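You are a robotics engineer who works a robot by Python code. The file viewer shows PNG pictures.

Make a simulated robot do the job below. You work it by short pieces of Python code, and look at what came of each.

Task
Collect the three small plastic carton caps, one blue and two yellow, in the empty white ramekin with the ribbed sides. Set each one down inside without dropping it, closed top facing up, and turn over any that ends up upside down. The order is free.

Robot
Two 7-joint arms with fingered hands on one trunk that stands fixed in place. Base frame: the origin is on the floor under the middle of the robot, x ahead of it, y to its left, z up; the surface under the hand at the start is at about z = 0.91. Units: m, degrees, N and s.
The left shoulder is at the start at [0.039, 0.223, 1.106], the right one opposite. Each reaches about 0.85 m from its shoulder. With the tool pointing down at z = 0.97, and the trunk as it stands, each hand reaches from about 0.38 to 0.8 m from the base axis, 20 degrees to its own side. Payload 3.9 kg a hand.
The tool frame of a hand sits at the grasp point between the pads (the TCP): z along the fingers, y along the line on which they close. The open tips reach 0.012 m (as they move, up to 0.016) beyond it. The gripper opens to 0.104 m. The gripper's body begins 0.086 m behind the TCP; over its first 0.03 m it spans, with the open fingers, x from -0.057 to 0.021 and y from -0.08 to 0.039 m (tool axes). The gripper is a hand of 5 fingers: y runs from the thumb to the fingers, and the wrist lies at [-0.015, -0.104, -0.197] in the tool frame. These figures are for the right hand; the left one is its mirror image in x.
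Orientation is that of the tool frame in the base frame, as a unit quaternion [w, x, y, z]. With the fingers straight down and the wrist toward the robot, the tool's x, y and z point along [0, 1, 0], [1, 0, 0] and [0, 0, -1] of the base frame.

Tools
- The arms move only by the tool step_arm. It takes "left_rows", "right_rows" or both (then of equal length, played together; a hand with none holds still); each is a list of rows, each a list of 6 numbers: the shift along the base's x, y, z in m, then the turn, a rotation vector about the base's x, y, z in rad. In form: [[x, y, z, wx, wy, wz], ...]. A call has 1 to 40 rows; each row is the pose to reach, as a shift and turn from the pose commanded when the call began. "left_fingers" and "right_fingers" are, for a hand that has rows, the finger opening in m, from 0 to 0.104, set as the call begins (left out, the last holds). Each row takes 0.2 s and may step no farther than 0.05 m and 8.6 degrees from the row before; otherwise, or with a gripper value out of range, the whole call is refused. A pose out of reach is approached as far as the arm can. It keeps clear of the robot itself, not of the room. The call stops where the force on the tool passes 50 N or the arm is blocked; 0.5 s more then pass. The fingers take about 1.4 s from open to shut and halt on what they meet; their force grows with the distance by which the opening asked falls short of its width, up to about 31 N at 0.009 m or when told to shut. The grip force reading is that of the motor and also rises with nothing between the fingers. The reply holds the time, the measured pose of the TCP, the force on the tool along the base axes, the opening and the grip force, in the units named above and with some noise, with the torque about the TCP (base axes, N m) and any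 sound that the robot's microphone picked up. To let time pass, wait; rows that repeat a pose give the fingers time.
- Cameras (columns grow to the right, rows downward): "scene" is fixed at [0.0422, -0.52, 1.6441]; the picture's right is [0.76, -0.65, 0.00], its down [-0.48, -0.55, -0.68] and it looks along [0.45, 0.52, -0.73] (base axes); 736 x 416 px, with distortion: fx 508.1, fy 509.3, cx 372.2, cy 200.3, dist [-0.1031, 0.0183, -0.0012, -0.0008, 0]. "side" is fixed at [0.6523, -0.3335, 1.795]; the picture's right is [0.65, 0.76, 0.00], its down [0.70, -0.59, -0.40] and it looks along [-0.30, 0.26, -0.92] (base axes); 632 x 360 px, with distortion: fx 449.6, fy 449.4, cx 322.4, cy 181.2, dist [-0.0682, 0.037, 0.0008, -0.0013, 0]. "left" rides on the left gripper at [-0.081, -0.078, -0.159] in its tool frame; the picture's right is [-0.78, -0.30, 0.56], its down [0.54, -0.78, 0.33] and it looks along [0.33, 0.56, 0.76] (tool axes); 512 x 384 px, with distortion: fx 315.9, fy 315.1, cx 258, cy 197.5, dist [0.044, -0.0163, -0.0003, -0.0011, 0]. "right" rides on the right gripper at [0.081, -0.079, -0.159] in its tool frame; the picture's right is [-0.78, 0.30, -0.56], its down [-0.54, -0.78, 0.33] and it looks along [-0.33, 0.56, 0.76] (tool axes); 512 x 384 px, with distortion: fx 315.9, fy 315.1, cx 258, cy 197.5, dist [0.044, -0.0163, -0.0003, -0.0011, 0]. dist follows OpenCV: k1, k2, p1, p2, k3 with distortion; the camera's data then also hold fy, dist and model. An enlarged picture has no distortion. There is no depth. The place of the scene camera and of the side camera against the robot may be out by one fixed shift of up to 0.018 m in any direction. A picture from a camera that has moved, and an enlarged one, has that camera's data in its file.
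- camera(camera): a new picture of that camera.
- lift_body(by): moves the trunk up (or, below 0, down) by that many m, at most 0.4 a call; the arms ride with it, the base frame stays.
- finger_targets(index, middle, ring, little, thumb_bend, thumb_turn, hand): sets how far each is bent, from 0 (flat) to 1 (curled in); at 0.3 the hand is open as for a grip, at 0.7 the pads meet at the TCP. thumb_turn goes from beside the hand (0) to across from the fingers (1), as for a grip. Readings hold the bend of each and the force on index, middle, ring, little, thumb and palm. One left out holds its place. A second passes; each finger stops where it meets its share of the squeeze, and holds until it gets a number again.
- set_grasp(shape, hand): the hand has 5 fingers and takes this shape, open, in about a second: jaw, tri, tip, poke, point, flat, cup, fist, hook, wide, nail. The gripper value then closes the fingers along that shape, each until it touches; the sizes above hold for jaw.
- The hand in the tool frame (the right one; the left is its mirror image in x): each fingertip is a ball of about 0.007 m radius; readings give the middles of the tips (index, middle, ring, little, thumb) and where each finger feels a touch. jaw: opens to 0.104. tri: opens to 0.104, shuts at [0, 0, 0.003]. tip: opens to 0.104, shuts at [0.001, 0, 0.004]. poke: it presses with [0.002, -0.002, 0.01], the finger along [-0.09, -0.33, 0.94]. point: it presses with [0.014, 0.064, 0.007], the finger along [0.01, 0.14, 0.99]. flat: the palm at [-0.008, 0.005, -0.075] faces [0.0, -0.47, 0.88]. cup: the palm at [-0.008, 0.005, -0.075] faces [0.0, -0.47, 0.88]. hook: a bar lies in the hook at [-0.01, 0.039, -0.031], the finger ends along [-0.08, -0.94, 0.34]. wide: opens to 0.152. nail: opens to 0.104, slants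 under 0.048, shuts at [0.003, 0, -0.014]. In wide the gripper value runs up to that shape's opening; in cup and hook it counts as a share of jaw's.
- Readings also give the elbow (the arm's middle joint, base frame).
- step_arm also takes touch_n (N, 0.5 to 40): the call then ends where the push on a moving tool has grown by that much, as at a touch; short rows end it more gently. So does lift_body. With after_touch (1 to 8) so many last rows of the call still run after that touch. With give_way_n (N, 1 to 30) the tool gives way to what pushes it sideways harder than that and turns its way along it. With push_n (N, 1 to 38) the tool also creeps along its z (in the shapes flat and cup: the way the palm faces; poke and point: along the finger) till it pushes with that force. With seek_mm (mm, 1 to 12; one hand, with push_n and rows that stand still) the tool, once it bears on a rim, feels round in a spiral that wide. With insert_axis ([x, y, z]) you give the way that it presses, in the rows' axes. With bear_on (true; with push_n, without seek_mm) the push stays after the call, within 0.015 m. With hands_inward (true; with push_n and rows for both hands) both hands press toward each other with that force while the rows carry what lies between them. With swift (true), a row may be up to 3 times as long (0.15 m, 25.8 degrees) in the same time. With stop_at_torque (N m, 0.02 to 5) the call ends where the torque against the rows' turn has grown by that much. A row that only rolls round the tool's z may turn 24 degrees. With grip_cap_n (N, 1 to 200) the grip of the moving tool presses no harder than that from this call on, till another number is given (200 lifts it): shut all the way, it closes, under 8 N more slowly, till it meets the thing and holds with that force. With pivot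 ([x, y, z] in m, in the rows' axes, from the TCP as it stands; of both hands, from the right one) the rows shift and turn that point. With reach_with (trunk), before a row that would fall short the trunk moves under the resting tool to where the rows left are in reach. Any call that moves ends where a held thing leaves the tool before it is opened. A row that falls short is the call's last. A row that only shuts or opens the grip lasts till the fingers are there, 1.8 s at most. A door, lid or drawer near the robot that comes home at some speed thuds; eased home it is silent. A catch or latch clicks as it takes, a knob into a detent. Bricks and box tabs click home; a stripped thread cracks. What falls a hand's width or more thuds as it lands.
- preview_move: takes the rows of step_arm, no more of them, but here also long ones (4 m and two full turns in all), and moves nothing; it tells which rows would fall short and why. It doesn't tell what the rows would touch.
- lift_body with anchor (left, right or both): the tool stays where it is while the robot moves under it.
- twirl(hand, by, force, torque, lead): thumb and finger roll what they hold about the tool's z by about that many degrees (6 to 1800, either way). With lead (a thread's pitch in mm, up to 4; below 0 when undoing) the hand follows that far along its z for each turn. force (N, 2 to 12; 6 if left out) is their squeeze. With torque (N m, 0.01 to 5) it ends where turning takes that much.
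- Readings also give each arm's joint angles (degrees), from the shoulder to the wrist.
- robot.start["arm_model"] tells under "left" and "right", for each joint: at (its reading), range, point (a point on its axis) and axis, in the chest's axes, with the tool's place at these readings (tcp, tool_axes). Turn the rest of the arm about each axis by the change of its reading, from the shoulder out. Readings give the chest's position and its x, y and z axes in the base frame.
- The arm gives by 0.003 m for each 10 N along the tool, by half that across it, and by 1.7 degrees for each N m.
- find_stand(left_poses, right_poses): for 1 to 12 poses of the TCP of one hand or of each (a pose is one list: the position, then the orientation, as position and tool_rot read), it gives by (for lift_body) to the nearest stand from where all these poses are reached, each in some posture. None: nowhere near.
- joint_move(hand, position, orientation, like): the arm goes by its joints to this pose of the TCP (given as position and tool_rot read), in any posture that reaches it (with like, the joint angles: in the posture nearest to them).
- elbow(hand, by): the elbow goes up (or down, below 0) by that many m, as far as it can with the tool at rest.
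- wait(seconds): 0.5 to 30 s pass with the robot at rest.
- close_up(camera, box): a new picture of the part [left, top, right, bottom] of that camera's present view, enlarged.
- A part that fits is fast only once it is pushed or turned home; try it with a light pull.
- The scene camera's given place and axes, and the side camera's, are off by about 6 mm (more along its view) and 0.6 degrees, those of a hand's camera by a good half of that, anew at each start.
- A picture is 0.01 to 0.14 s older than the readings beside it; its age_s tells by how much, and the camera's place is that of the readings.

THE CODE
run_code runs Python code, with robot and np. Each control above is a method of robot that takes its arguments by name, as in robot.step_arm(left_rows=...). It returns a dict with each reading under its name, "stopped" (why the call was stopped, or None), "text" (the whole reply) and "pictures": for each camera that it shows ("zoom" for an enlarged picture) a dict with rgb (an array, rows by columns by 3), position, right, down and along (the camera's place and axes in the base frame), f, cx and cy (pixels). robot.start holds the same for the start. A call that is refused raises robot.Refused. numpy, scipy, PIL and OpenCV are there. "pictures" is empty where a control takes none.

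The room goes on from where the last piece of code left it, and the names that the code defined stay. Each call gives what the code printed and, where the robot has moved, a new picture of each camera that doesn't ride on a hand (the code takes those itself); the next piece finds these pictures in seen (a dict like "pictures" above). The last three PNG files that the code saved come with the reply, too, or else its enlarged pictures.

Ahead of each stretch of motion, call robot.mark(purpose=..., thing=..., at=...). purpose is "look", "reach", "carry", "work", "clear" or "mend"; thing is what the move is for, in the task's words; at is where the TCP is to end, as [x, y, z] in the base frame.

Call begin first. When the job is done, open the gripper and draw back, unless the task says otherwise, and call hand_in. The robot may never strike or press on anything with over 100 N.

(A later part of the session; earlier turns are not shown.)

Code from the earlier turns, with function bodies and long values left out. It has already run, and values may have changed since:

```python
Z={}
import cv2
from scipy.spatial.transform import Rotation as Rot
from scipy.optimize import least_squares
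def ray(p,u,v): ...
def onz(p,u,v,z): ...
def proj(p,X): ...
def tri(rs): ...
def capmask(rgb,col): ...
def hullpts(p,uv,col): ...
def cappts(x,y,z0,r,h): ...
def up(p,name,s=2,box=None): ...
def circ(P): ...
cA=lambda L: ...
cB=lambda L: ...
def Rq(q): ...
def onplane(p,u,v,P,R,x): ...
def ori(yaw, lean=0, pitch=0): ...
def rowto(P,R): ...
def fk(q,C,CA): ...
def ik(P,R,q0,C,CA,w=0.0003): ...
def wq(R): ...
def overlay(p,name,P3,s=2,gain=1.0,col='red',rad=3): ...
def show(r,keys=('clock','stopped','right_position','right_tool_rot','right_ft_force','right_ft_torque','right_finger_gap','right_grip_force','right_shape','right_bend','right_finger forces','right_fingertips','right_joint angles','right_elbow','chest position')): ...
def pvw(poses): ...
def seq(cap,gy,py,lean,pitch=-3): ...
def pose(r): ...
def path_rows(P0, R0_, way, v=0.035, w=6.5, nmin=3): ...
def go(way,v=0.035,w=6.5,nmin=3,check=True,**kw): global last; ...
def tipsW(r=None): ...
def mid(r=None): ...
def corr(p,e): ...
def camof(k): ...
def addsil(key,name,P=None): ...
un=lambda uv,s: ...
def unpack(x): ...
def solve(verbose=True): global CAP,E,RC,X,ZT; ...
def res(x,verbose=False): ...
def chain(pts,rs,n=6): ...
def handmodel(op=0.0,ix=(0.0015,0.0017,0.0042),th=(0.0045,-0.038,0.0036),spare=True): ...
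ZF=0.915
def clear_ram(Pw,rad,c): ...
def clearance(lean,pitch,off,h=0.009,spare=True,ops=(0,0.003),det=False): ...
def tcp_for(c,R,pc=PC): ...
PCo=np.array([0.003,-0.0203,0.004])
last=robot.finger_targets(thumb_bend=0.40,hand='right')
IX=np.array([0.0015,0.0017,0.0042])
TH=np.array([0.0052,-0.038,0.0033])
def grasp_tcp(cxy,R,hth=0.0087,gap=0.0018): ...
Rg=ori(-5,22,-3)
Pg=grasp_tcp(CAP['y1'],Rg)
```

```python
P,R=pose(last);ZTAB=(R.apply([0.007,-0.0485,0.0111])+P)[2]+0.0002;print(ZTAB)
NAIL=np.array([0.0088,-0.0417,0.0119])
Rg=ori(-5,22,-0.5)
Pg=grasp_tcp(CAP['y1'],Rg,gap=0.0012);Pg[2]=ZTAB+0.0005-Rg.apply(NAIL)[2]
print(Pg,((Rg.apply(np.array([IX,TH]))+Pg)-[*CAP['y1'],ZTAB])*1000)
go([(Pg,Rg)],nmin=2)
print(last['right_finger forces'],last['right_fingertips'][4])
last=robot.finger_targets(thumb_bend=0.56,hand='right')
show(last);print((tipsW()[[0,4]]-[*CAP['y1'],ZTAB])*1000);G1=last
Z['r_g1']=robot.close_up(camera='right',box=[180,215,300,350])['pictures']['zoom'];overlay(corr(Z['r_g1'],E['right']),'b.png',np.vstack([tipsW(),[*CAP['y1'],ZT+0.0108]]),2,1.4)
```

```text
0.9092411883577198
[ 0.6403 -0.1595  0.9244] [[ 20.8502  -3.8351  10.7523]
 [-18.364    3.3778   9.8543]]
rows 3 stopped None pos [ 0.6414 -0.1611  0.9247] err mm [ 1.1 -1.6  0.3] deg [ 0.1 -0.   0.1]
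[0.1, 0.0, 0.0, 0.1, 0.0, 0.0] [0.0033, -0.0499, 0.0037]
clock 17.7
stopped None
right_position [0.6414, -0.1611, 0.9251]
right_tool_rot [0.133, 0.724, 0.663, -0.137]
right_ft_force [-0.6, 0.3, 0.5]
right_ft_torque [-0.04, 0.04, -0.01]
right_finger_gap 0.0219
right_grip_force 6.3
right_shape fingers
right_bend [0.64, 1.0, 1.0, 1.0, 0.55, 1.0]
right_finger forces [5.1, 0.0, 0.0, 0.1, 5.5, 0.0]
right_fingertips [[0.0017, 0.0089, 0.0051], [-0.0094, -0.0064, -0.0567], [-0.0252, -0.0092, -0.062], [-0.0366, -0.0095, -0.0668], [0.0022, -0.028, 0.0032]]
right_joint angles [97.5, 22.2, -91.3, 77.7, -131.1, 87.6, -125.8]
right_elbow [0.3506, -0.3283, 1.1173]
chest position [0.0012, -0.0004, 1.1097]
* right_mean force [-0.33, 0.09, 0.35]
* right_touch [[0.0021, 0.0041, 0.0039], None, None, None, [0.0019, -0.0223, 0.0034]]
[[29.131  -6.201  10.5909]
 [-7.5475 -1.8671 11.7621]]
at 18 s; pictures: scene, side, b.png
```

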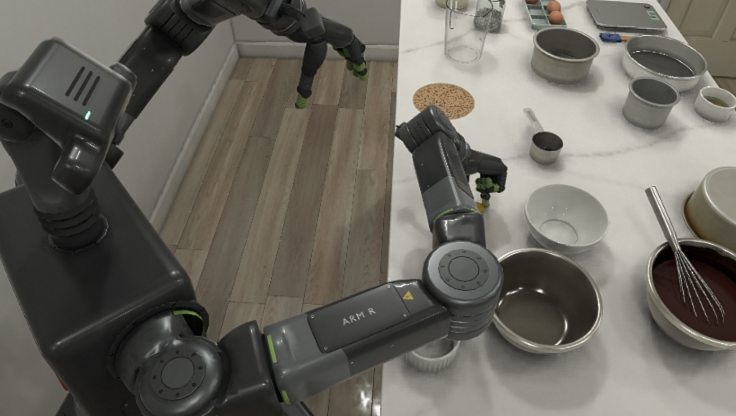

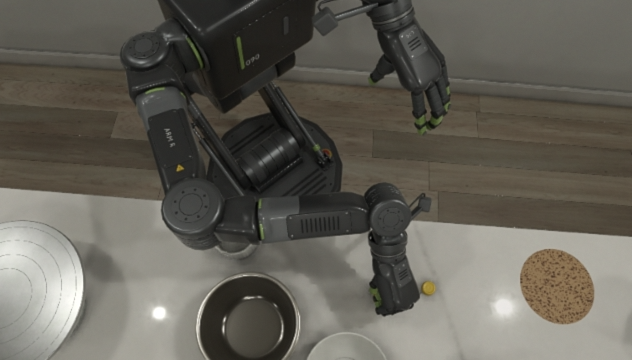

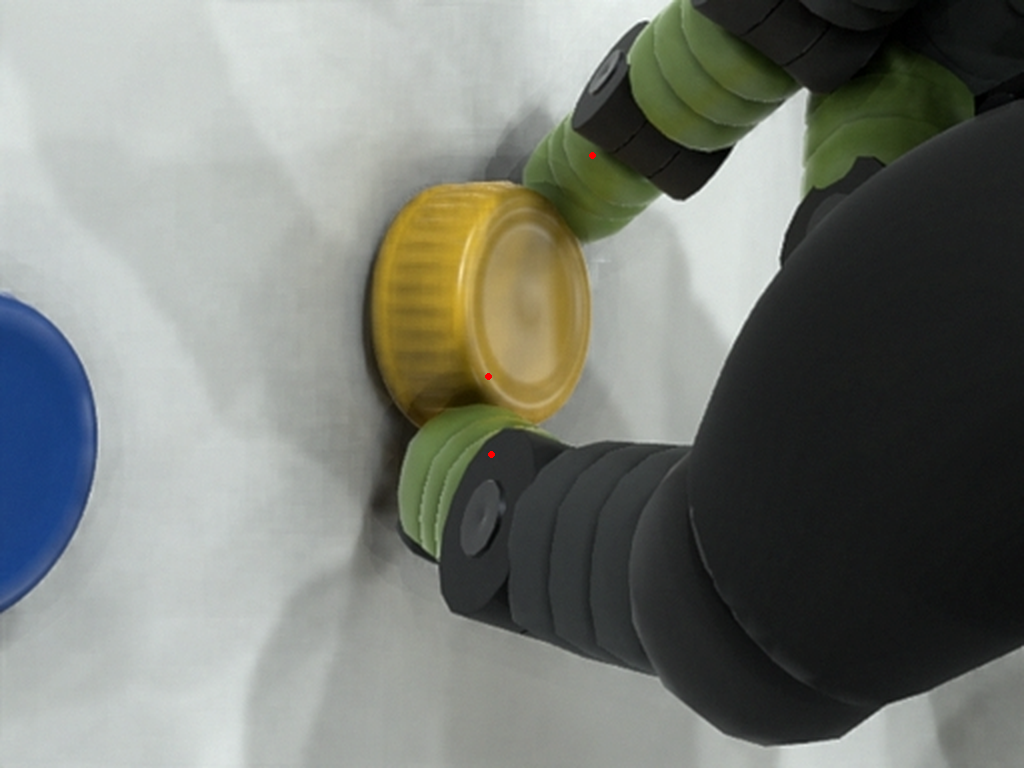

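```python
def cap3(c,n,r=0.0131,h=0.0108):
    Rr=Rot.from_rotvec([n[0],n[1],0]);return Rr.apply(cappts(0,0,-h/2,r,h))+c
def fitcap(p,col,c0,tipsw=None,fixz=None,name=None,tilt=True):
    p=corr(p,E['right']);uv=proj(p,c0)[0];C=hullpts(p,uv,col)
    m=capmask(p['rgb'],col);hsv=cv2.cvtColor(p['rgb'],cv2.COLOR_RGB2HSV)
    hull=cv2.convexHull(C.astype(np.int32))[:,0].astype(float)
    # keep only contour points that lie on the hull and do not border a finger
    on=np.array([abs(cv2.pointPolygonTest(hull.astype(np.float32),tuple(map(float,q)),True))<1.2 for q in C])
    fing=(((hsv[...,0]>36)&(hsv[...,0]<70)&(hsv[...,1]>70))|(hsv[...,2]<45)).astype(np.uint8);fing=cv2.morphologyEx(fing,cv2.MORPH_OPEN,np.ones((5,5),np.uint8));fing=cv2.dilate(fing,np.ones((13,13),np.uint8))
    K=C[on&(fing[C[:,1].astype(int),C[:,0].astype(int)]==0)][::2]
    def f(q):
        H=cv2.convexHull(proj(p,cap3(q[:3],q[3:5])).astype(np.float32))
        e=np.array([cv2.pointPolygonTest(H,(float(a),float(b)),True) for a,b in K])-0.4
        ex=[(q[2]-fixz)/0.0001] if fixz is not None else []
        return np.r_[e,ex,q[3:5]/(0.2 if tilt else 0.001)]
    s=least_squares(f,[*c0,0.001,0.001],x_scale=[.001,.001,.001,.05,.05],diff_step=None,jac=lambda q:np.stack([(f(q+d)-f(q-d))/(2*d.sum()) for d in np.diag([1e-4]*3+[5e-3]*2)],1),loss='soft_l1')
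    if name: overlay(p,name,cap3(s.x[:3],s.x[3:5])[::2],2,1.4,rad=1)
    return s.x,np.abs(s.fun[:len(K)]).mean(),len(K)
T=tipsW();c0=(T[0]+T[4])/2-[0,0,0.005]
q,e,n=fitcap(Z['r_g1'],'y',c0,name='a.png');print(q[:3],(q[:3]-(T[0]+T[4])/2)*1000,'above table',(q[2]-ZTAB)*1000,np.degrees(q[3:]),e,n)
```

```text
[ 0.6285 -0.155   0.9173] [-3.4728  5.0793 -3.1327] above table 8.043833213695727 [2.3928 2.7051] 0.2548050381448267 80
at 18 s; pictures: a.png
```

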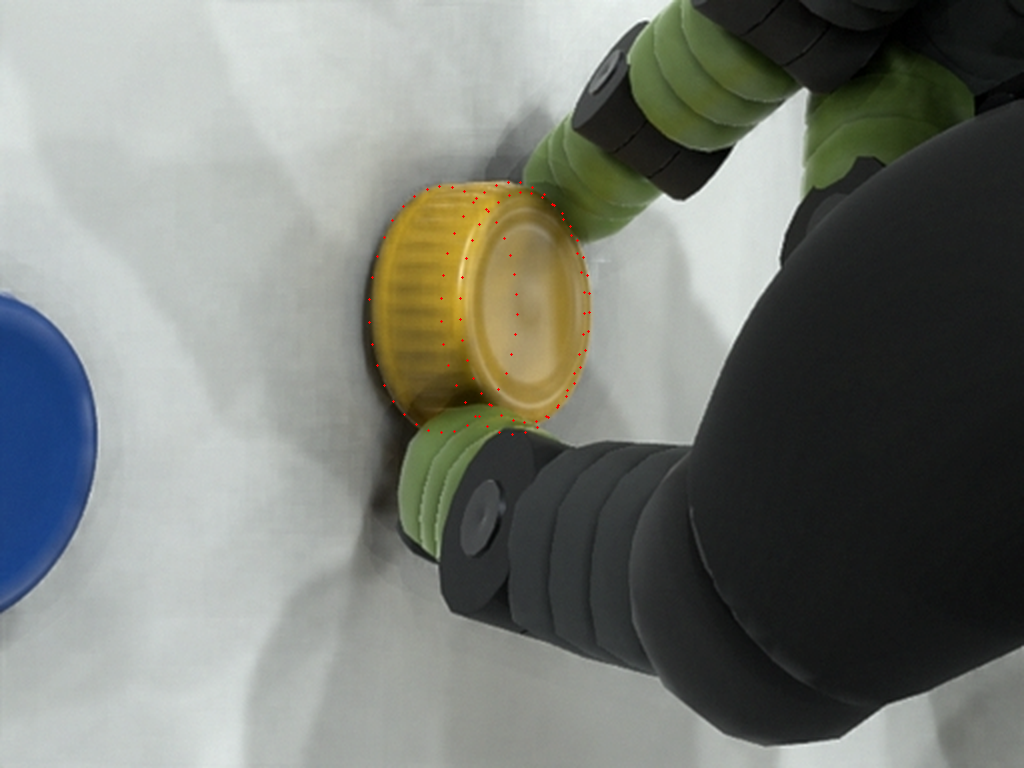

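```python
last=robot.finger_targets(thumb_bend=0.505,hand='right')
show(last);print((tipsW()[[0,4]]-[*CAP['y1'],ZTAB])*1000);G1=last
Z['r_g1b']=robot.close_up(camera='right',box=[180,215,300,350])['pictures']['zoom']
T=tipsW();c0=(T[0]+T[4])/2-[0,0,0.005]
q,e,n=fitcap(Z['r_g1b'],'y',c0,name='a.png');print(q[:3],(q[:3]-(T[0]+T[4])/2)*1000,'above table',(q[2]-ZTAB)*1000,np.degrees(q[3:]),e,n)
```

```text
clock 18.8
stopped None
right_position [0.6414, -0.161, 0.9247]
right_tool_rot [0.132, 0.724, 0.663, -0.137]
right_ft_force [0.1, -1.5, -1.1]
right_ft_torque [0.0, -0.01, -0.01]
right_finger_gap 0.0259
right_grip_force 0.4
right_shape fingers
right_bend [0.67, 1.0, 1.0, 1.0, 0.55, 0.99]
right_finger forces [0.1, 0.0, 0.1, 0.0, 0.1, 0.0]
right_fingertips [[0.0019, 0.0051, 0.0045], [-0.0094, -0.0064, -0.0567], [-0.0252, -0.0092, -0.062], [-0.037, -0.0092, -0.0661], [0.002, -0.0361, 0.0034]]
right_joint angles [97.5, 22.2, -91.3, 77.7, -131.1, 87.6, -125.7]
right_elbow [0.3506, -0.3283, 1.1173]
chest position [0.0014, -0.0004, 1.1097]
* right_mean force [0.05, 0.0, 0.08]
[[ 25.3686  -5.3606  10.6234]
 [-15.643   -1.3167  11.216 ]]
[ 0.6243 -0.1542  0.9153] [-1.7593  5.0947 -4.9039] above table 6.01582027211689 [0.5402 1.0827] 0.46368274476144317 132
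at 19 s; pictures: scene, side, a.png
```

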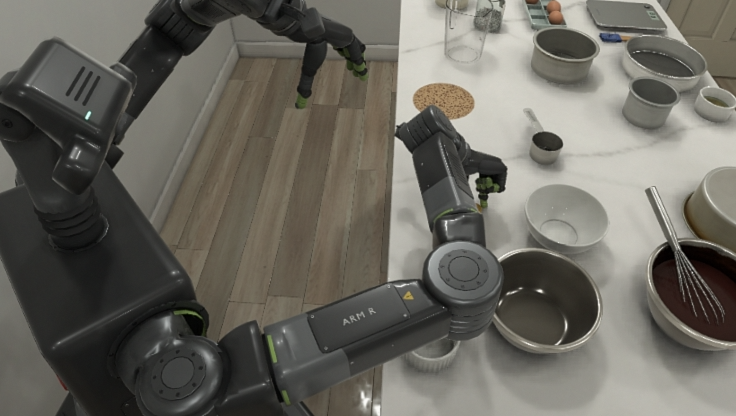

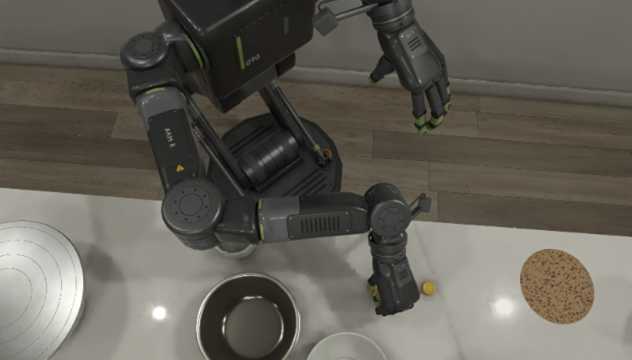

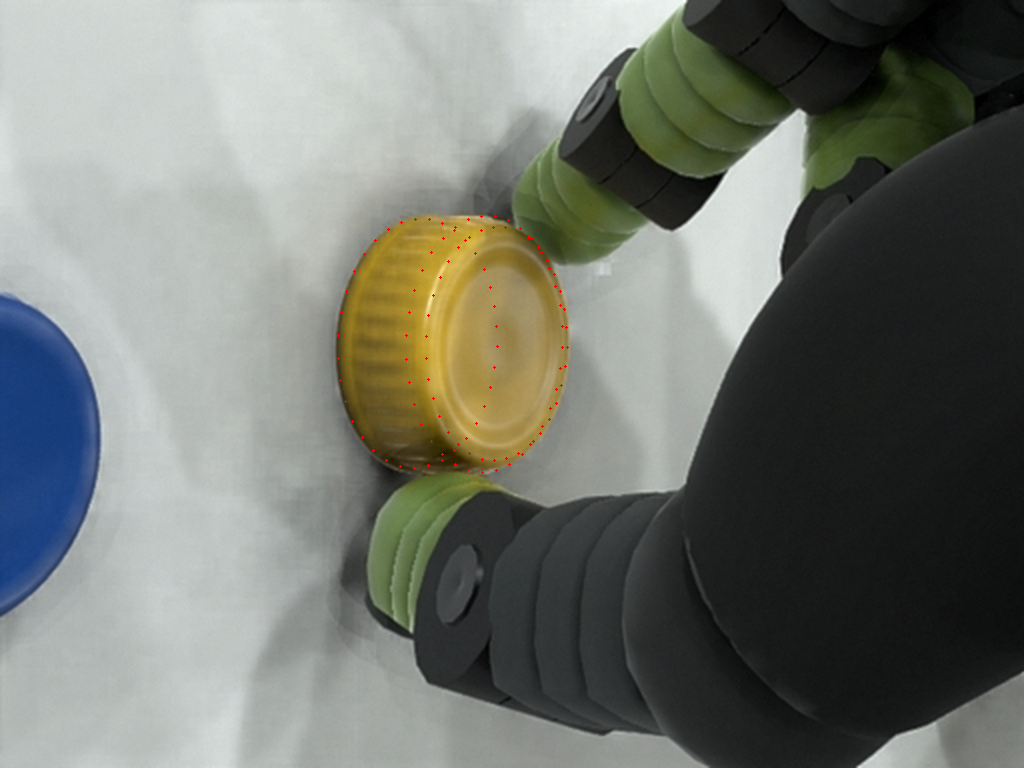

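```python
robot.mark(purpose='mend',thing='yellow carton cap',at=[0.6414,-0.158,0.9245])
P,R=pose(last)
go([(P+[0.0003,0.003,-0.0002],R)],nmin=2)
last=robot.finger_targets(thumb_bend=0.537,hand='right')
show(last);print((tipsW()[[0,4]]-[*CAP['y1'],ZTAB])*1000);G1=last
Z['r_g1c']=robot.close_up(camera='right',box=[180,215,300,350])['pictures']['zoom']
T=tipsW();c0=(T[0]+T[4])/2-[0,0,0.005]
q,e,n=fitcap(Z['r_g1c'],'y',c0,name='a.png');print(q[:3],(q[:3]-(T[0]+T[4])/2)*1000,'above table',(q[2]-ZTAB)*1000,np.degrees(q[3:]),e,n)
```

```text
rows 3 stopped None pos [ 0.6408 -0.1569  0.9236] err mm [-0.9  1.1 -0.9] deg [0. 0. 0.]
clock 20.7
stopped None
right_position [0.6407, -0.1567, 0.9236]
right_tool_rot [0.132, 0.724, 0.663, -0.137]
right_ft_force [-0.1, -1.1, 1.6]
right_ft_torque [-0.01, 0.01, 0.01]
right_finger_gap 0.0231
right_grip_force 2.0
right_shape fingers
right_bend [0.65, 1.0, 1.0, 1.0, 0.55, 0.99]
right_finger forces [1.8, 0.1, 0.1, 0.0, 1.9, 0.0]
right_fingertips [[0.0007, 0.0072, 0.0053], [-0.0094, -0.0064, -0.0567], [-0.0252, -0.0092, -0.062], [-0.037, -0.0092, -0.0661], [0.0029, -0.0309, 0.0029]]
right_joint angles [97.4, 21.8, -91.3, 77.4, -131.1, 87.6, -125.7]
right_elbow [0.3486, -0.3276, 1.1162]
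chest position [0.0013, -0.0004, 1.1097]
* right_mean force [-0.22, -0.18, 0.36]
* right_touch [[0.0031, 0.0015, 0.0032], None, None, None, [0.0044, -0.024, 0.0032]]
[[ 26.6422  -2.6481   9.2493]
 [-11.0759   3.5542  10.293 ]]
[ 0.6298 -0.1496  0.9154] [ 0.8413  5.9549 -3.6598] above table 6.111351701621026 [1.2574 0.8082] 0.4626167994633221 121
at 21 s; pictures: scene, side, a.png
```

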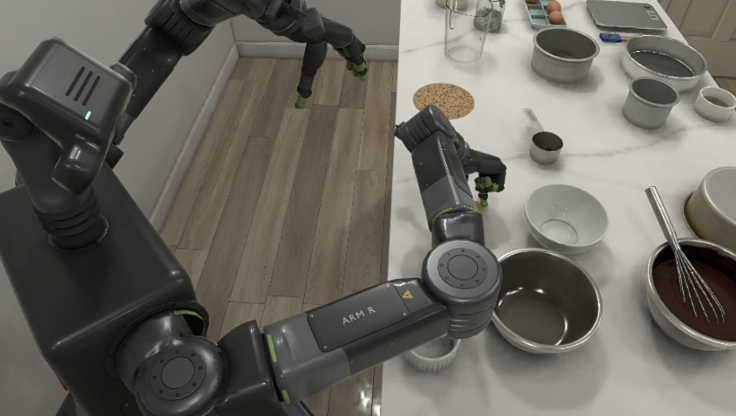

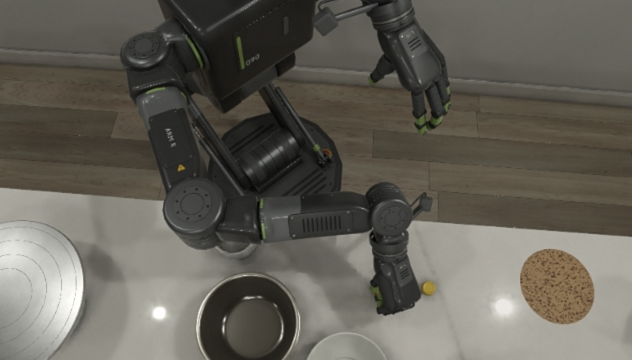

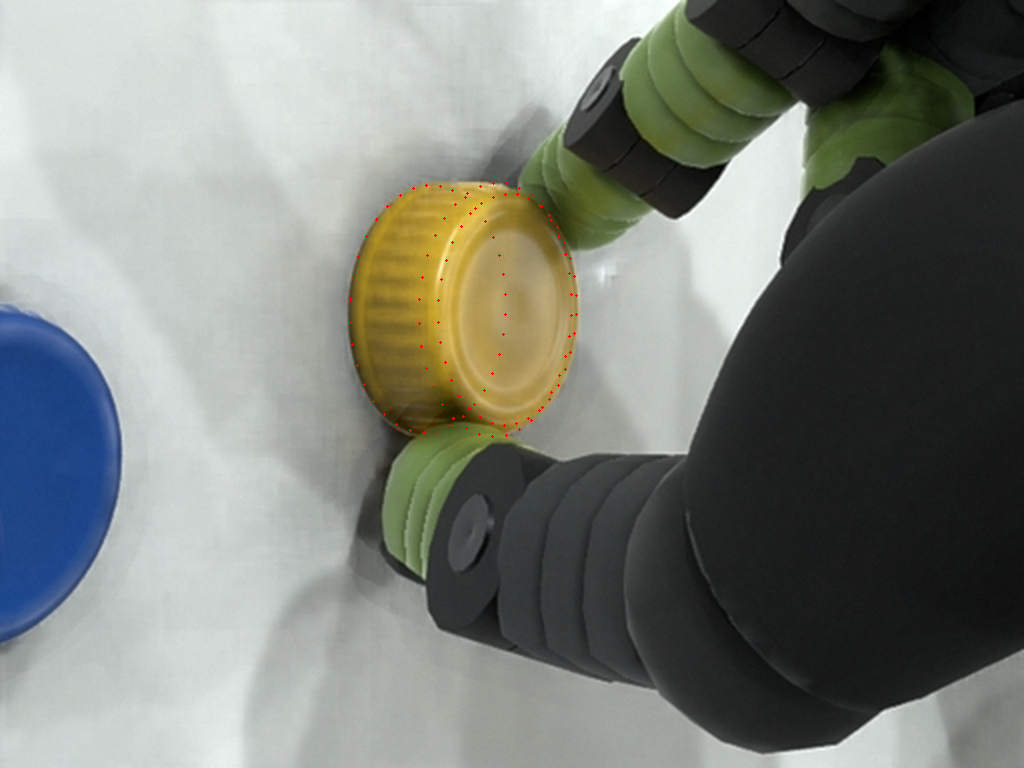

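```python
DOFF=np.array([-0.0001,0.0002,-0.0005])*0   # (usual tracking error) - (present tracking error), updated below
mc_now=np.array([-0.0009,0.0013,0.0015]);mc_mean=np.array([-0.0008,0.0010,0.0019])
CMD=pose(last)[0]-mc_now
def go(way,v=0.035,w=6.5,nmin=3,check=True,**kw):
    global last,CMD,mc_mean
    Pm,R0_=pose(last);P0=CMD+mc_mean
    rows=path_rows(P0,R0_,way,v,w,nmin)
    if check:
        t=robot.preview_move(right_rows=rows)['text']
        if not t.startswith('every row'): print('NOT MOVED:',t); return None
    last=robot.step_arm(right_rows=rows,**kw)
    P,R=pose(last)
    if last['stopped'] is None and np.linalg.norm(P-way[-1][0])<0.004:
        CMD=CMD+np.array(rows[-1][:3]);mc_mean=0.6*mc_mean+0.4*(P-CMD)
    else: CMD=P-mc_mean
    print('rows',len(rows),'stopped',last['stopped'],'pos',P,'err mm',((P-way[-1][0])*1000).round(1),'deg',np.degrees((R*way[-1][1].inv()).as_rotvec()).round(1))
    return last
last=robot.finger_targets(thumb_bend=0.45,hand='right')
show(last,('right_position','right_fingertips','right_finger forces'))
Z['r_g1d']=robot.close_up(camera='right',box=[180,215,300,350])['pictures']['zoom']
T=tipsW();c0=(T[0]+T[4])/2-[0,0,0.005]
q,e,n=fitcap(Z['r_g1d'],'y',c0,name='a.png',fixz=ZTAB+0.0052,tilt=False);print(q[:3],(T[[0,4]]-q[:3])*1000,e,n);qc=q
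```

```text
right_position [0.6405, -0.1566, 0.9236]
right_fingertips [[0.0007, 0.0072, 0.0053], [-0.0094, -0.0064, -0.0567], [-0.0252, -0.0092, -0.062], [-0.037, -0.0092, -0.0661], [0.0056, -0.0448, 0.0031]]
right_finger forces [0.0, 0.1, 0.0, 0.0, 0.3, 0.0]
* stopped None
* clock 22.0
* right_tool_rot [0.132, 0.724, 0.663, -0.137]
* right_ft_force [-0.3, 0.5, 1.4]
* right_mean force [0.0, -0.12, 1.02]
* right_ft_torque [0.02, 0.0, 0.01]
* right_finger_gap 0.0374
* right_grip_force 0.1
* right_shape fingers
* right_bend [0.68, 1.0, 1.0, 1.0, 0.45, 0.97]
* right_touch [None, None, None, None, [0.0112, -0.0505, 0.0098]]
* right_joint angles [97.4, 21.7, -91.3, 77.3, -131.1, 87.6, -125.7]
* right_elbow [0.3486, -0.3276, 1.1162]
* chest position [0.0012, -0.0004, 1.1097]
[ 0.6278 -0.1496  0.9144] [[ 19.8452  -8.9441   4.0405]
 [-31.5007   0.873    3.7588]] 0.5598911842156759 167
at 22 s; pictures: scene, side, a.png
```

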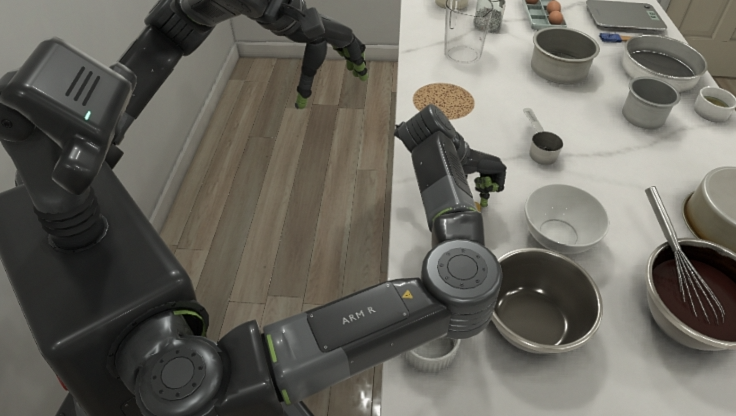

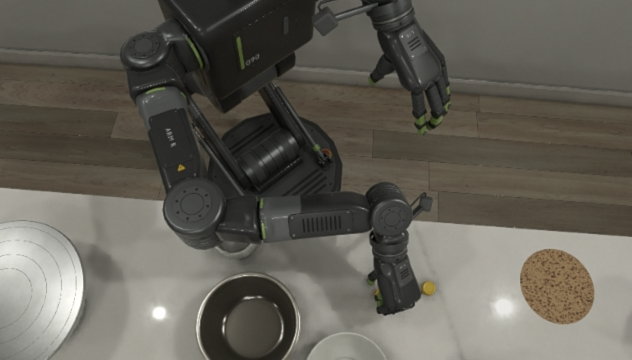

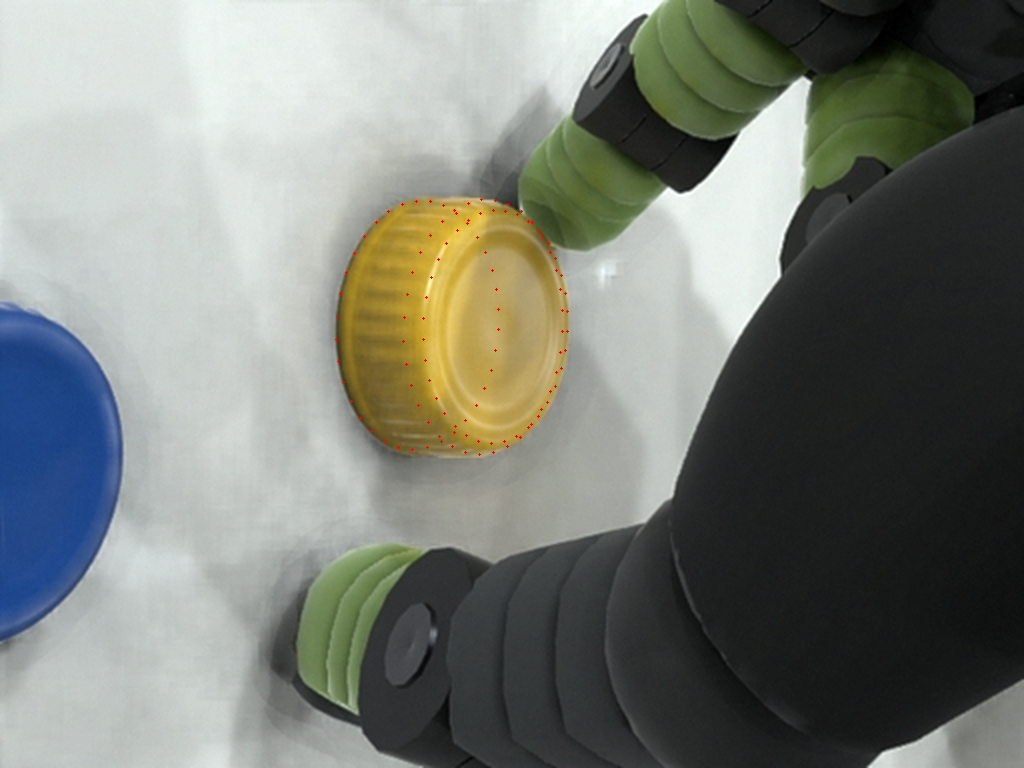

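```python
IX=np.array([0.0007,0.0072,0.0053]);TH=np.array([0.0025,-0.031,0.003])
P,R=pose(last)
Pg=grasp_tcp(qc[:2],R,gap=0.0012);Pg[2]=P[2]+0.0007;Pg[1]+=0.0004;print((Pg-P)*1000)
go([(Pg,R)],nmin=2)
Z['r_g1e']=robot.close_up(camera='right',box=[180,215,300,350])['pictures']['zoom']
T=tipsW();q,e,n=fitcap(Z['r_g1e'],'y',qc[:3],fixz=ZTAB+0.0052,tilt=False);print(q[:3],(T[[0,4]]-q[:3])*1000,e,n)
last=robot.finger_targets(thumb_bend=0.54,hand='right')
show(last,('right_position','right_fingertips','right_finger forces'));G1=last
Z['r_g1f']=robot.close_up(camera='right',box=[180,215,300,350])['pictures']['zoom']
T=tipsW();c0=(T[0]+T[4])/2-[0,0,0.005]
q,e,n=fitcap(Z['r_g1f'],'y',c0,name='a.png');print(q[:3],(q[:3]-(T[0]+T[4])/2)*1000,'above table',(q[2]-ZTAB)*1000,np.degrees(q[3:]),e,n)
```

```text
[1.1099 6.1311 0.7   ]
rows 3 stopped None pos [ 0.642  -0.1507  0.924 ] err mm [ 0.4 -0.2 -0.3] deg [-0.3  0.1 -0.1]
[ 0.6267 -0.1508  0.9145] [[ 22.4132  -1.9188   4.4144]
 [-26.0526   4.1833   5.8417]] 0.6449208058417142 156
right_position [0.6408, -0.1516, 0.9249]
right_fingertips [[0.0007, 0.008, 0.0052], [-0.0094, -0.0064, -0.0567], [-0.0252, -0.0092, -0.062], [-0.037, -0.0092, -0.0661], [0.0021, -0.032, 0.0036]]
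right_finger forces [0.6, 0.1, 0.0, 0.0, 2.3, 0.1]
* stopped None
* clock 24.5
* right_tool_rot [0.132, 0.724, 0.662, -0.139]
* right_ft_force [-1.4, -1.1, 1.9]
* right_mean force [-0.45, 0.2, 1.43]
* right_ft_torque [0.03, 0.04, 0.01]
* right_finger_gap 0.0253
* right_grip_force 1.1
* right_shape fingers
* right_bend [0.66, 1.0, 1.0, 1.0, 0.53, 0.98]
* right_touch [[0.0014, 0.0021, 0.0051], None, None, None, [0.0069, -0.0342, 0.0107]]
* right_joint angles [97.5, 20.8, -91.3, 76.6, -131.0, 87.7, -125.6]
* right_elbow [0.353, -0.3191, 1.1147]
* chest position [0.001, -0.0005, 1.1097]
[ 0.6283 -0.1506  0.9155] [-0.5374  0.3295 -4.699 ] above table 6.27126355061125 [1.512  1.6767] 0.32542273313807857 97
at 25 s; pictures: scene, side, a.png
```

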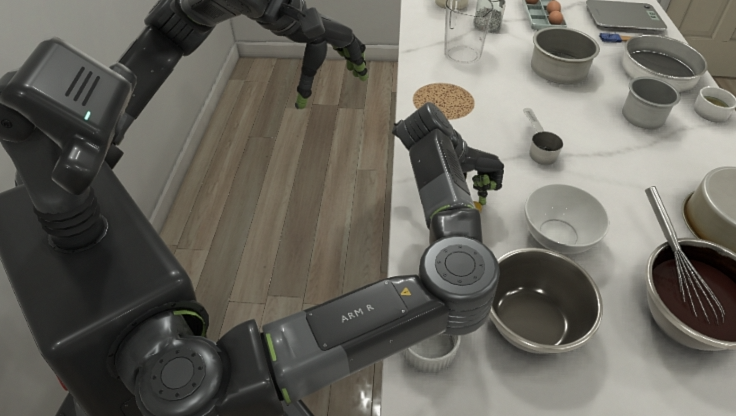

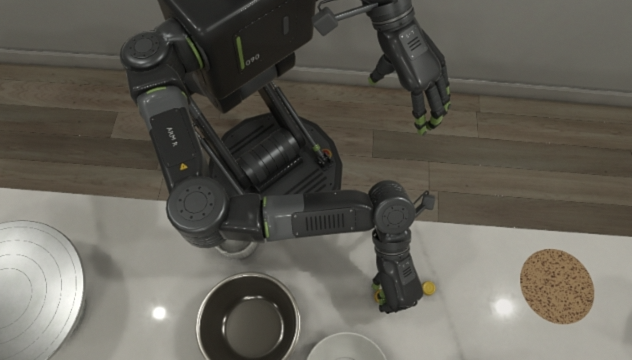

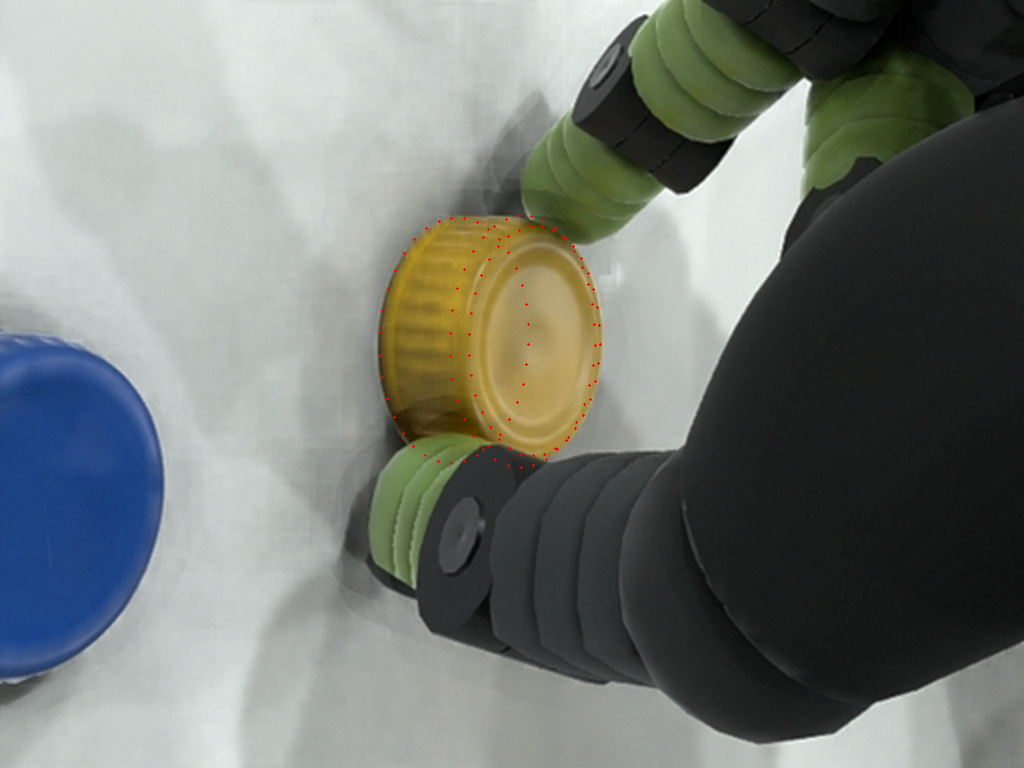

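```python
robot.mark(purpose='carry',thing='yellow carton cap',at=[0.38,-0.295,0.93])
P,R=pose(last)
go([(P+[0,0,0.004],R),(P+[0,0,0.02],R)],v=0.008)
show(last,('right_position','right_fingertips','right_finger forces'))
def incap(col,key,name='a.png',box=[180,215,300,350]):
    Z[key]=robot.close_up(camera='right',box=box)['pictures']['zoom']
    T=tipsW();c0=(T[0]+T[4])/2-[0,0,0.005]
    q,e,n=fitcap(Z[key],col,c0,name=name);print('cap',q[:3],'from tips mid mm',((q[:3]-(T[0]+T[4])/2)*1000).round(1),'tilt',np.degrees(q[3:]).round(1),round(e,2),n);return q
q=incap('y','r_l1')
```

```text
rows 5 stopped None pos [ 0.6393 -0.1514  0.944 ] err mm [-1.5  0.2 -0.9] deg [ 0.1 -0.3 -0. ]
right_position [0.6393, -0.1514, 0.944]
right_fingertips [[0.0007, 0.008, 0.0052], [-0.0094, -0.0064, -0.0567], [-0.0252, -0.0092, -0.062], [-0.037, -0.0092, -0.0661], [0.0017, -0.0321, 0.0032]]
right_finger forces [0.8, 0.0, 0.0, 0.1, 0.7, 0.1]
* stopped None
* clock 26.0
* right_tool_rot [0.133, 0.725, 0.662, -0.137]
* right_ft_force [0.4, 0.3, -0.2]
* right_ft_torque [0.02, 0.01, 0.03]
* right_finger_gap 0.0251
* right_grip_force 0.6
* right_shape fingers
* right_bend [0.65, 1.0, 1.0, 1.0, 0.55, 0.99]
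* right_touch [[0.0011, 0.0027, 0.005], None, None, None, [0.0031, -0.0246, 0.0041]]
* right_joint angles [99.3, 21.0, -90.6, 77.1, -129.7, 89.2, -126.5]
* right_elbow [0.3506, -0.3201, 1.1251]
* right joints allow a turn about the tool's z of [80.0, -40.0]
* chest position [0.0014, -0.0004, 1.1097]
cap [ 0.6275 -0.1512  0.9348] from tips mid mm [ 0.2 -0.4 -4.8] tilt [2.3 3.3] 0.29 116
at 26 s; pictures: scene, side, a.png
```

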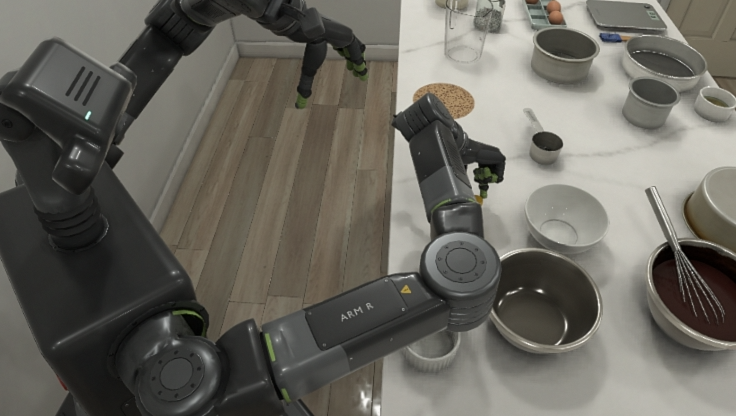

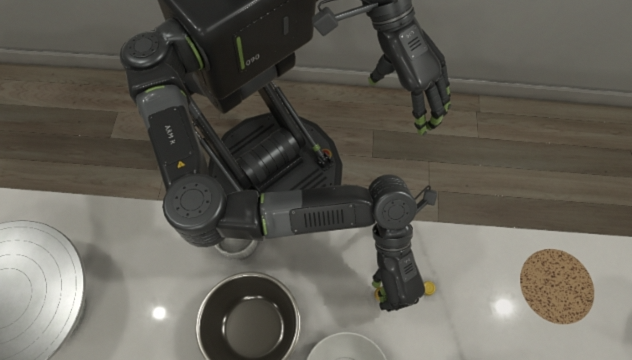

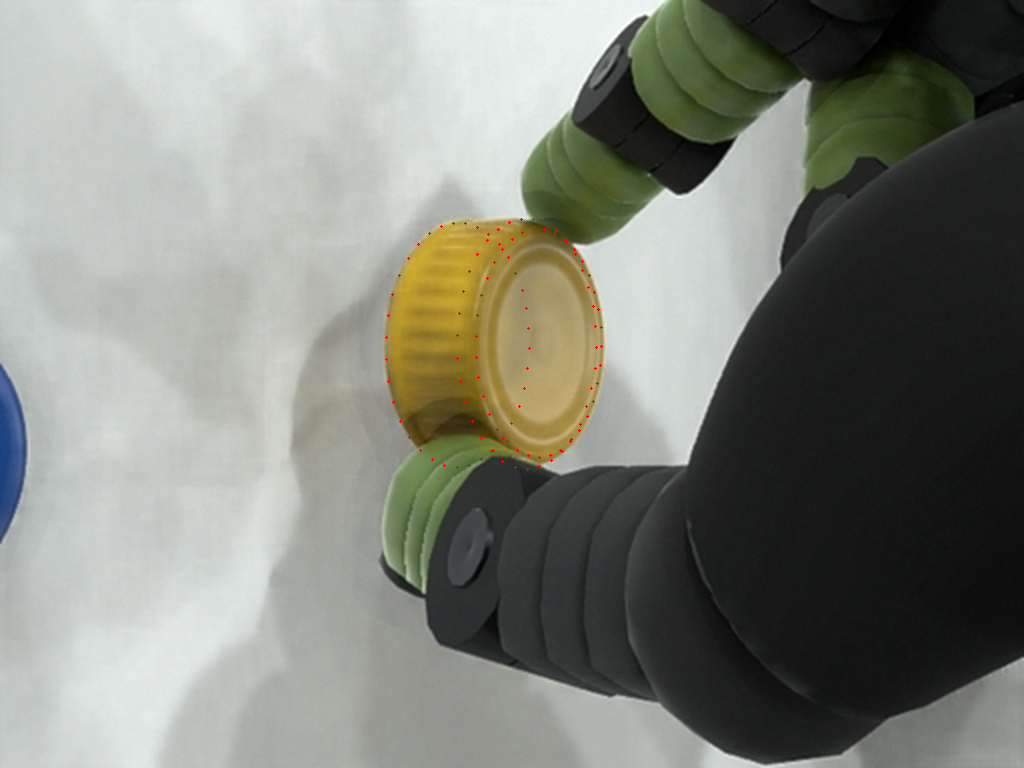

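```python
last=robot.finger_targets(thumb_bend=0.556,hand='right')
show(last,('right_position','right_fingertips','right_finger forces'))
q=incap('y','r_l1b')
P,R=pose(last);Rm=R.as_matrix();p=corr(Z['r_l1b'],E['right'])
```

```text
right_position [0.6393, -0.1514, 0.9438]
right_fingertips [[0.0008, 0.01, 0.0059], [-0.0094, -0.0064, -0.0567], [-0.0252, -0.0092, -0.062], [-0.037, -0.0092, -0.0661], [0.0026, -0.0283, 0.0035]]
right_finger forces [2.2, 0.0, 0.0, 0.0, 2.2, 0.0]
* stopped None
* clock 26.9
* right_tool_rot [0.132, 0.725, 0.662, -0.137]
* right_ft_force [-0.4, 0.0, 0.2]
* right_mean force [0.03, -0.31, 0.24]
* right_ft_torque [0.0, 0.0, 0.05]
* right_finger_gap 0.0234
* right_grip_force 2.7
* right_shape fingers
* right_bend [0.64, 1.0, 1.0, 1.0, 0.55, 0.99]
* right_touch [[0.0012, 0.0048, 0.0051], None, None, None, [0.0027, -0.0217, 0.0049]]
* right_joint angles [99.3, 21.0, -90.6, 77.1, -129.7, 89.2, -126.5]
* right_elbow [0.3506, -0.3201, 1.1251]
* chest position [0.0014, -0.0004, 1.1097]
cap [ 0.6299 -0.1512  0.9341] from tips mid mm [-0.3 -0.4 -4.6] tilt [2.6 2.5] 0.27 111
at 27 s; pictures: scene, side, a.png
```

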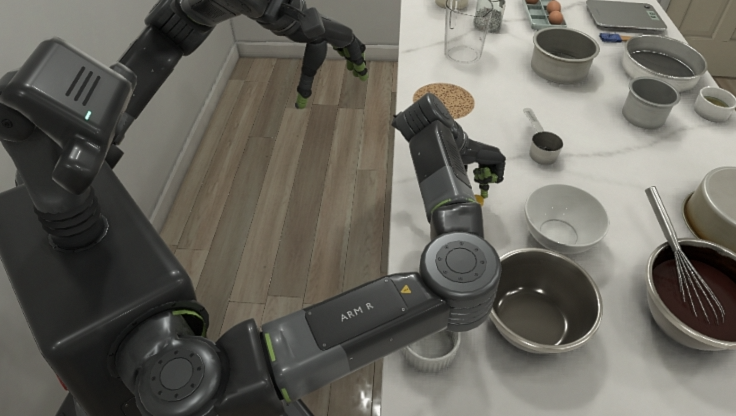

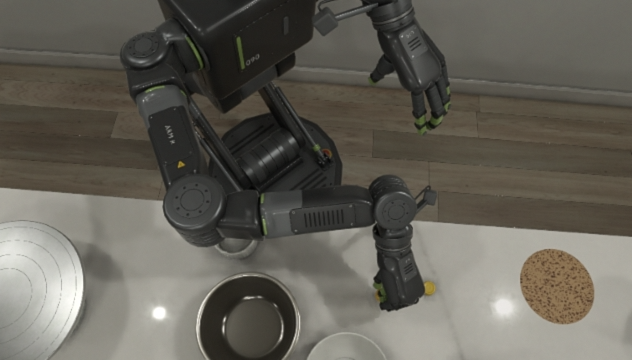

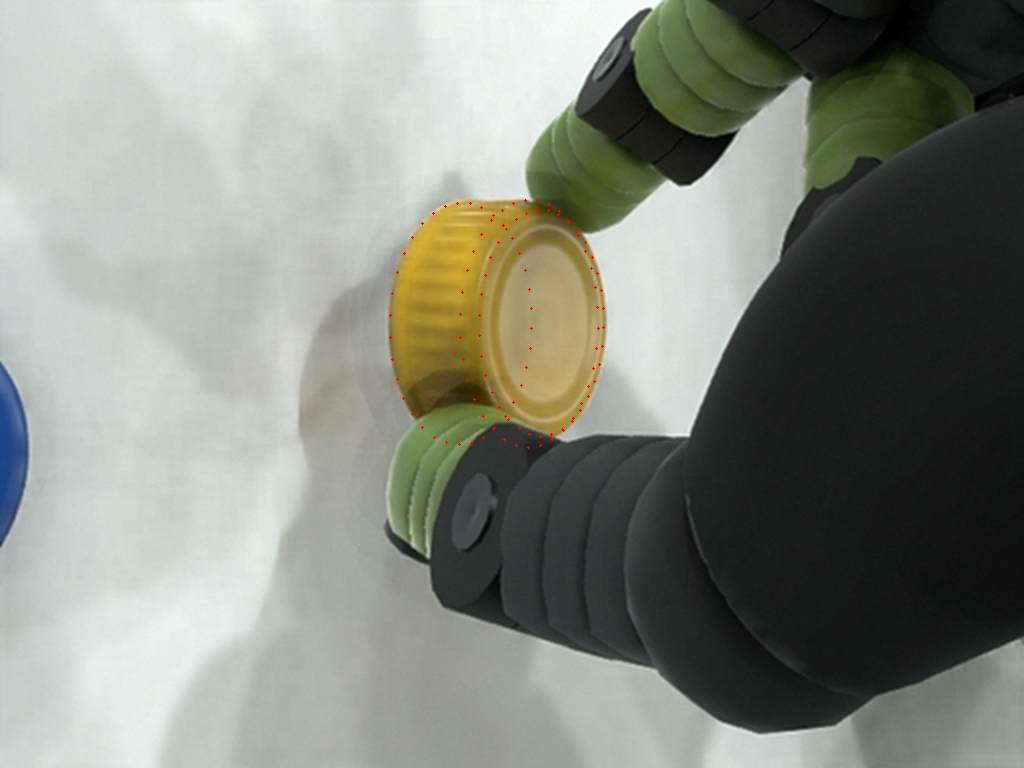

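```python
for n,uv,xs in [('ix dip',(610,62),[0.011,0.012]),('th ip',(474,513),[0.013,0.0145,0.016])]:
    for x in xs: print(n,onplane(p,*un(uv,2),P,Rm,x))
def handmodel2(ix,th):
    ix=np.array(ix);th=np.array(th);d=ix[1]-0.0017;e=th[1]+0.0285
    H=handmodel();H['ix']=chain([ix,(0.003,0.0065+0.62*d,-0.012),(0.006,0.0147+0.35*d,-0.036),(0.011,0.029,-0.08)],[0.007,0.0075,0.0083,0.009])
    H['th']=chain([th,(th[0]+0.001,-0.0395+0.6*e,-0.021),(0.006,-0.044+0.3*e,-0.053)],[0.0075,0.009,0.0105])
    H['nail']=np.array([[*(th+[0.002,-0.005,0.007]),0.002]])
    return H
CAPT=R.inv().apply(q[:3]-P);print('cap in tool',CAPT)
def clr2(lean,pitch,off,capt,states,lift=0.0,det=False,yaw=0,c=np.zeros(2)):
    R=ori(yaw,lean,pitch);out={}
    for ix,th in states:
        for k,A in handmodel2(ix,th).items():
            W=R.apply(A[:,:3]-capt)+[off[0],off[1],ZF+0.0056+lift]
            out[k]=min(out.get(k,1),clear_ram(W,A[:,3],c).min())
            if k=='nail': out['nailz']=(W[0,2]-0.002-ZF)
    return {k:round(float(v)*1000,1) for k,v in out.items()} if det else min(v for k,v in out.items() if k!='nailz')
ST=[((0.0008,0.010,0.0059),(0.0026,-0.0283,0.0035)),((0.0008,0.0075,0.0055),(0.003,-0.035,0.0034))]
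for rho in [0.016,0.018,0.020]:
  for l,pt in [(22,-1),(22,-3),(24.5,-1),(24.5,-3),(24.5,-5)]:
    b=max((clr2(l,pt,rho*np.array([np.cos(a),-np.sin(a)]),CAPT,ST),a) for a in np.radians(np.arange(56,100,2)))
    a=b[1];print(rho,l,pt,round(np.degrees(a)),clr2(l,pt,rho*np.array([np.cos(a),-np.sin(a)]),CAPT,ST,det=True))
```

```text
ix dip [ 0.011   0.014  -0.0103]
ix dip [ 0.012   0.0127 -0.0124]
th ip [ 0.013  -0.038  -0.0194]
th ip [ 0.0145 -0.0389 -0.0224]
th ip [ 0.016  -0.0398 -0.0254]
cap in tool [ 0.003  -0.0095  0.0091]
0.016 22 -1 70 {'ix': 2.2, 'th': 1.5, 'm': 1.4, 'r': 11.8, 'l': 28.4, 'nail': 7.9, 'nailz': 1.1}
0.016 22 -3 64 {'ix': 1.4, 'th': 1.8, 'm': 2.4, 'r': 12.6, 'l': 28.8, 'nail': 9.6, 'nailz': 0.1}
0.016 24.5 -1 70 {'ix': 2.0, 'th': 1.5, 'm': 1.5, 'r': 12.5, 'l': 29.4, 'nail': 7.8, 'nailz': 1.1}
0.016 24.5 -3 64 {'ix': 1.5, 'th': 1.3, 'm': 2.5, 'r': 13.4, 'l': 29.9, 'nail': 9.5, 'nailz': 0.0}
0.016 24.5 -5 58 {'ix': 0.8, 'th': 0.9, 'm': 3.5, 'r': 14.3, 'l': 30.4, 'nail': 11.3, 'nailz': -1.0}
0.018 22 -1 72 {'ix': 1.0, 'th': 1.5, 'm': 1.1, 'r': 11.7, 'l': 28.4, 'nail': 6.9, 'nailz': 1.1}
0.018 22 -3 70 {'ix': 0.8, 'th': 0.9, 'm': 2.4, 'r': 12.5, 'l': 28.8, 'nail': 7.5, 'nailz': 0.1}
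0.018 24.5 -1 72 {'ix': 1.1, 'th': 1.6, 'm': 1.2, 'r': 12.3, 'l': 29.3, 'nail': 6.8, 'nailz': 1.1}
0.018 24.5 -3 70 {'ix': 0.9, 'th': 0.8, 'm': 2.5, 'r': 13.2, 'l': 29.8, 'nail': 7.5, 'nailz': 0.0}
0.018 24.5 -5 66 {'ix': 0.4, 'th': 0.2, 'm': 3.6, 'r': 14.1, 'l': 30.2, 'nail': 8.8, 'nailz': -1.0}
0.02 22 -1 76 {'ix': 0.1, 'th': 0.6, 'm': 1.0, 'r': 11.6, 'l': 28.6, 'nail': 5.0, 'nailz': 1.1}
0.02 22 -3 74 {'ix': -0.1, 'th': -0.0, 'm': 2.3, 'r': 12.4, 'l': 28.9, 'nail': 5.7, 'nailz': 0.1}
0.02 24.5 -1 76 {'ix': 0.3, 'th': 0.7, 'm': 1.1, 'r': 12.2, 'l': 29.3, 'nail': 5.0, 'nailz': 1.1}
0.02 24.5 -3 74 {'ix': 0.0, 'th': 0.2, 'm': 2.4, 'r': 13.1, 'l': 29.8, 'nail': 5.6, 'nailz': 0.0}
0.02 24.5 -5 70 {'ix': -0.6, 'th': -0.1, 'm': 3.4, 'r': 13.9, 'l': 30.1, 'nail': 7.0, 'nailz': -1.0}
at 27 s; pictures: none, as the robot has not moved
```

```python
def place_pose(yaw,lean,pitch,ang,rho,z,capt):
    R=ori(yaw,lean,pitch);a=np.radians(yaw+ang);c=RC+rho*np.array([np.cos(a),np.sin(a)]);return (tcp_for([*c,z],R,capt),R)
def test(ways):
    P0,R0_=pose(last);rows=[]
    allrows=[];Pc,Rc=P0,R0_
    for w_ in ways:
        rr=path_rows(Pc,Rc,w_,v=0.045,w=8)
        for x in rr:
            allrows.append([*(Pc+np.array(x[:3])-P0),*(Rot.from_rotvec(x[3:])*Rc*R0_.inv()).as_rotvec()])
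        Pc,Rc=w_[-1]
    t=robot.preview_move(right_rows=allrows[:40])['text'].split('\nright fingertips')[0]
    return len(allrows),t[:210].replace('right hand would fall short: ','').replace('(1 is at the shoulder)','')
P,R=pose(last)
for yaw in [24,28,32,36,40,44]:
    hov=place_pose(yaw,23.5,-1.5,-72,0.018,0.973,CAPT);dn=place_pose(yaw,23.5,-1.5,-72,0.018,0.919,CAPT)
    print(yaw,test([[(np.array([0.60,-0.165,0.99]),ori(2,22,-1)),(np.array([0.46,-0.24,1.0]),ori(yaw*0.75,23,-1)),hov],[dn],[hov]]))
```

```text
24 (18, 'row 10, 11, 12, 13, 14, 15, 16, 17, 18 (row 10: joint 4 at its end ; short by 0.009 m and 0.0 degrees; the last pose is in reach with the trunk moved by -0.05 ')
28 (18, 'row 10, 11, 12, 13, 14, 15, 16, 17, 18 (row 10: joint 4 at its end ; short by 0.005 m and 0.0 degrees; the last pose is in reach with the trunk moved by -0.05 ')
32 (18, 'row 12, 13, 14, 15, 16 (row 12: joint 4 at its end ; short by 0.02 m and 0.0 degrees; another posture of the arm reaches the last pose; with reach_with the rob')
36 (18, 'row 12, 13, 14, 15 (row 12: joint 4 at its end ; short by 0.01 m and 0.0 degrees; another posture of the arm reaches the last pose; with reach_with the robot l')
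40 (18, 'every row is in reach')
44 (18, 'row 10, 11, 12 (row 10: joint 7 at its end ; short by 0.008 m and 1.0 degrees; another posture of the arm reaches the last pose; with reach_with the robot look')
at 27 s; pictures: scene, side
```

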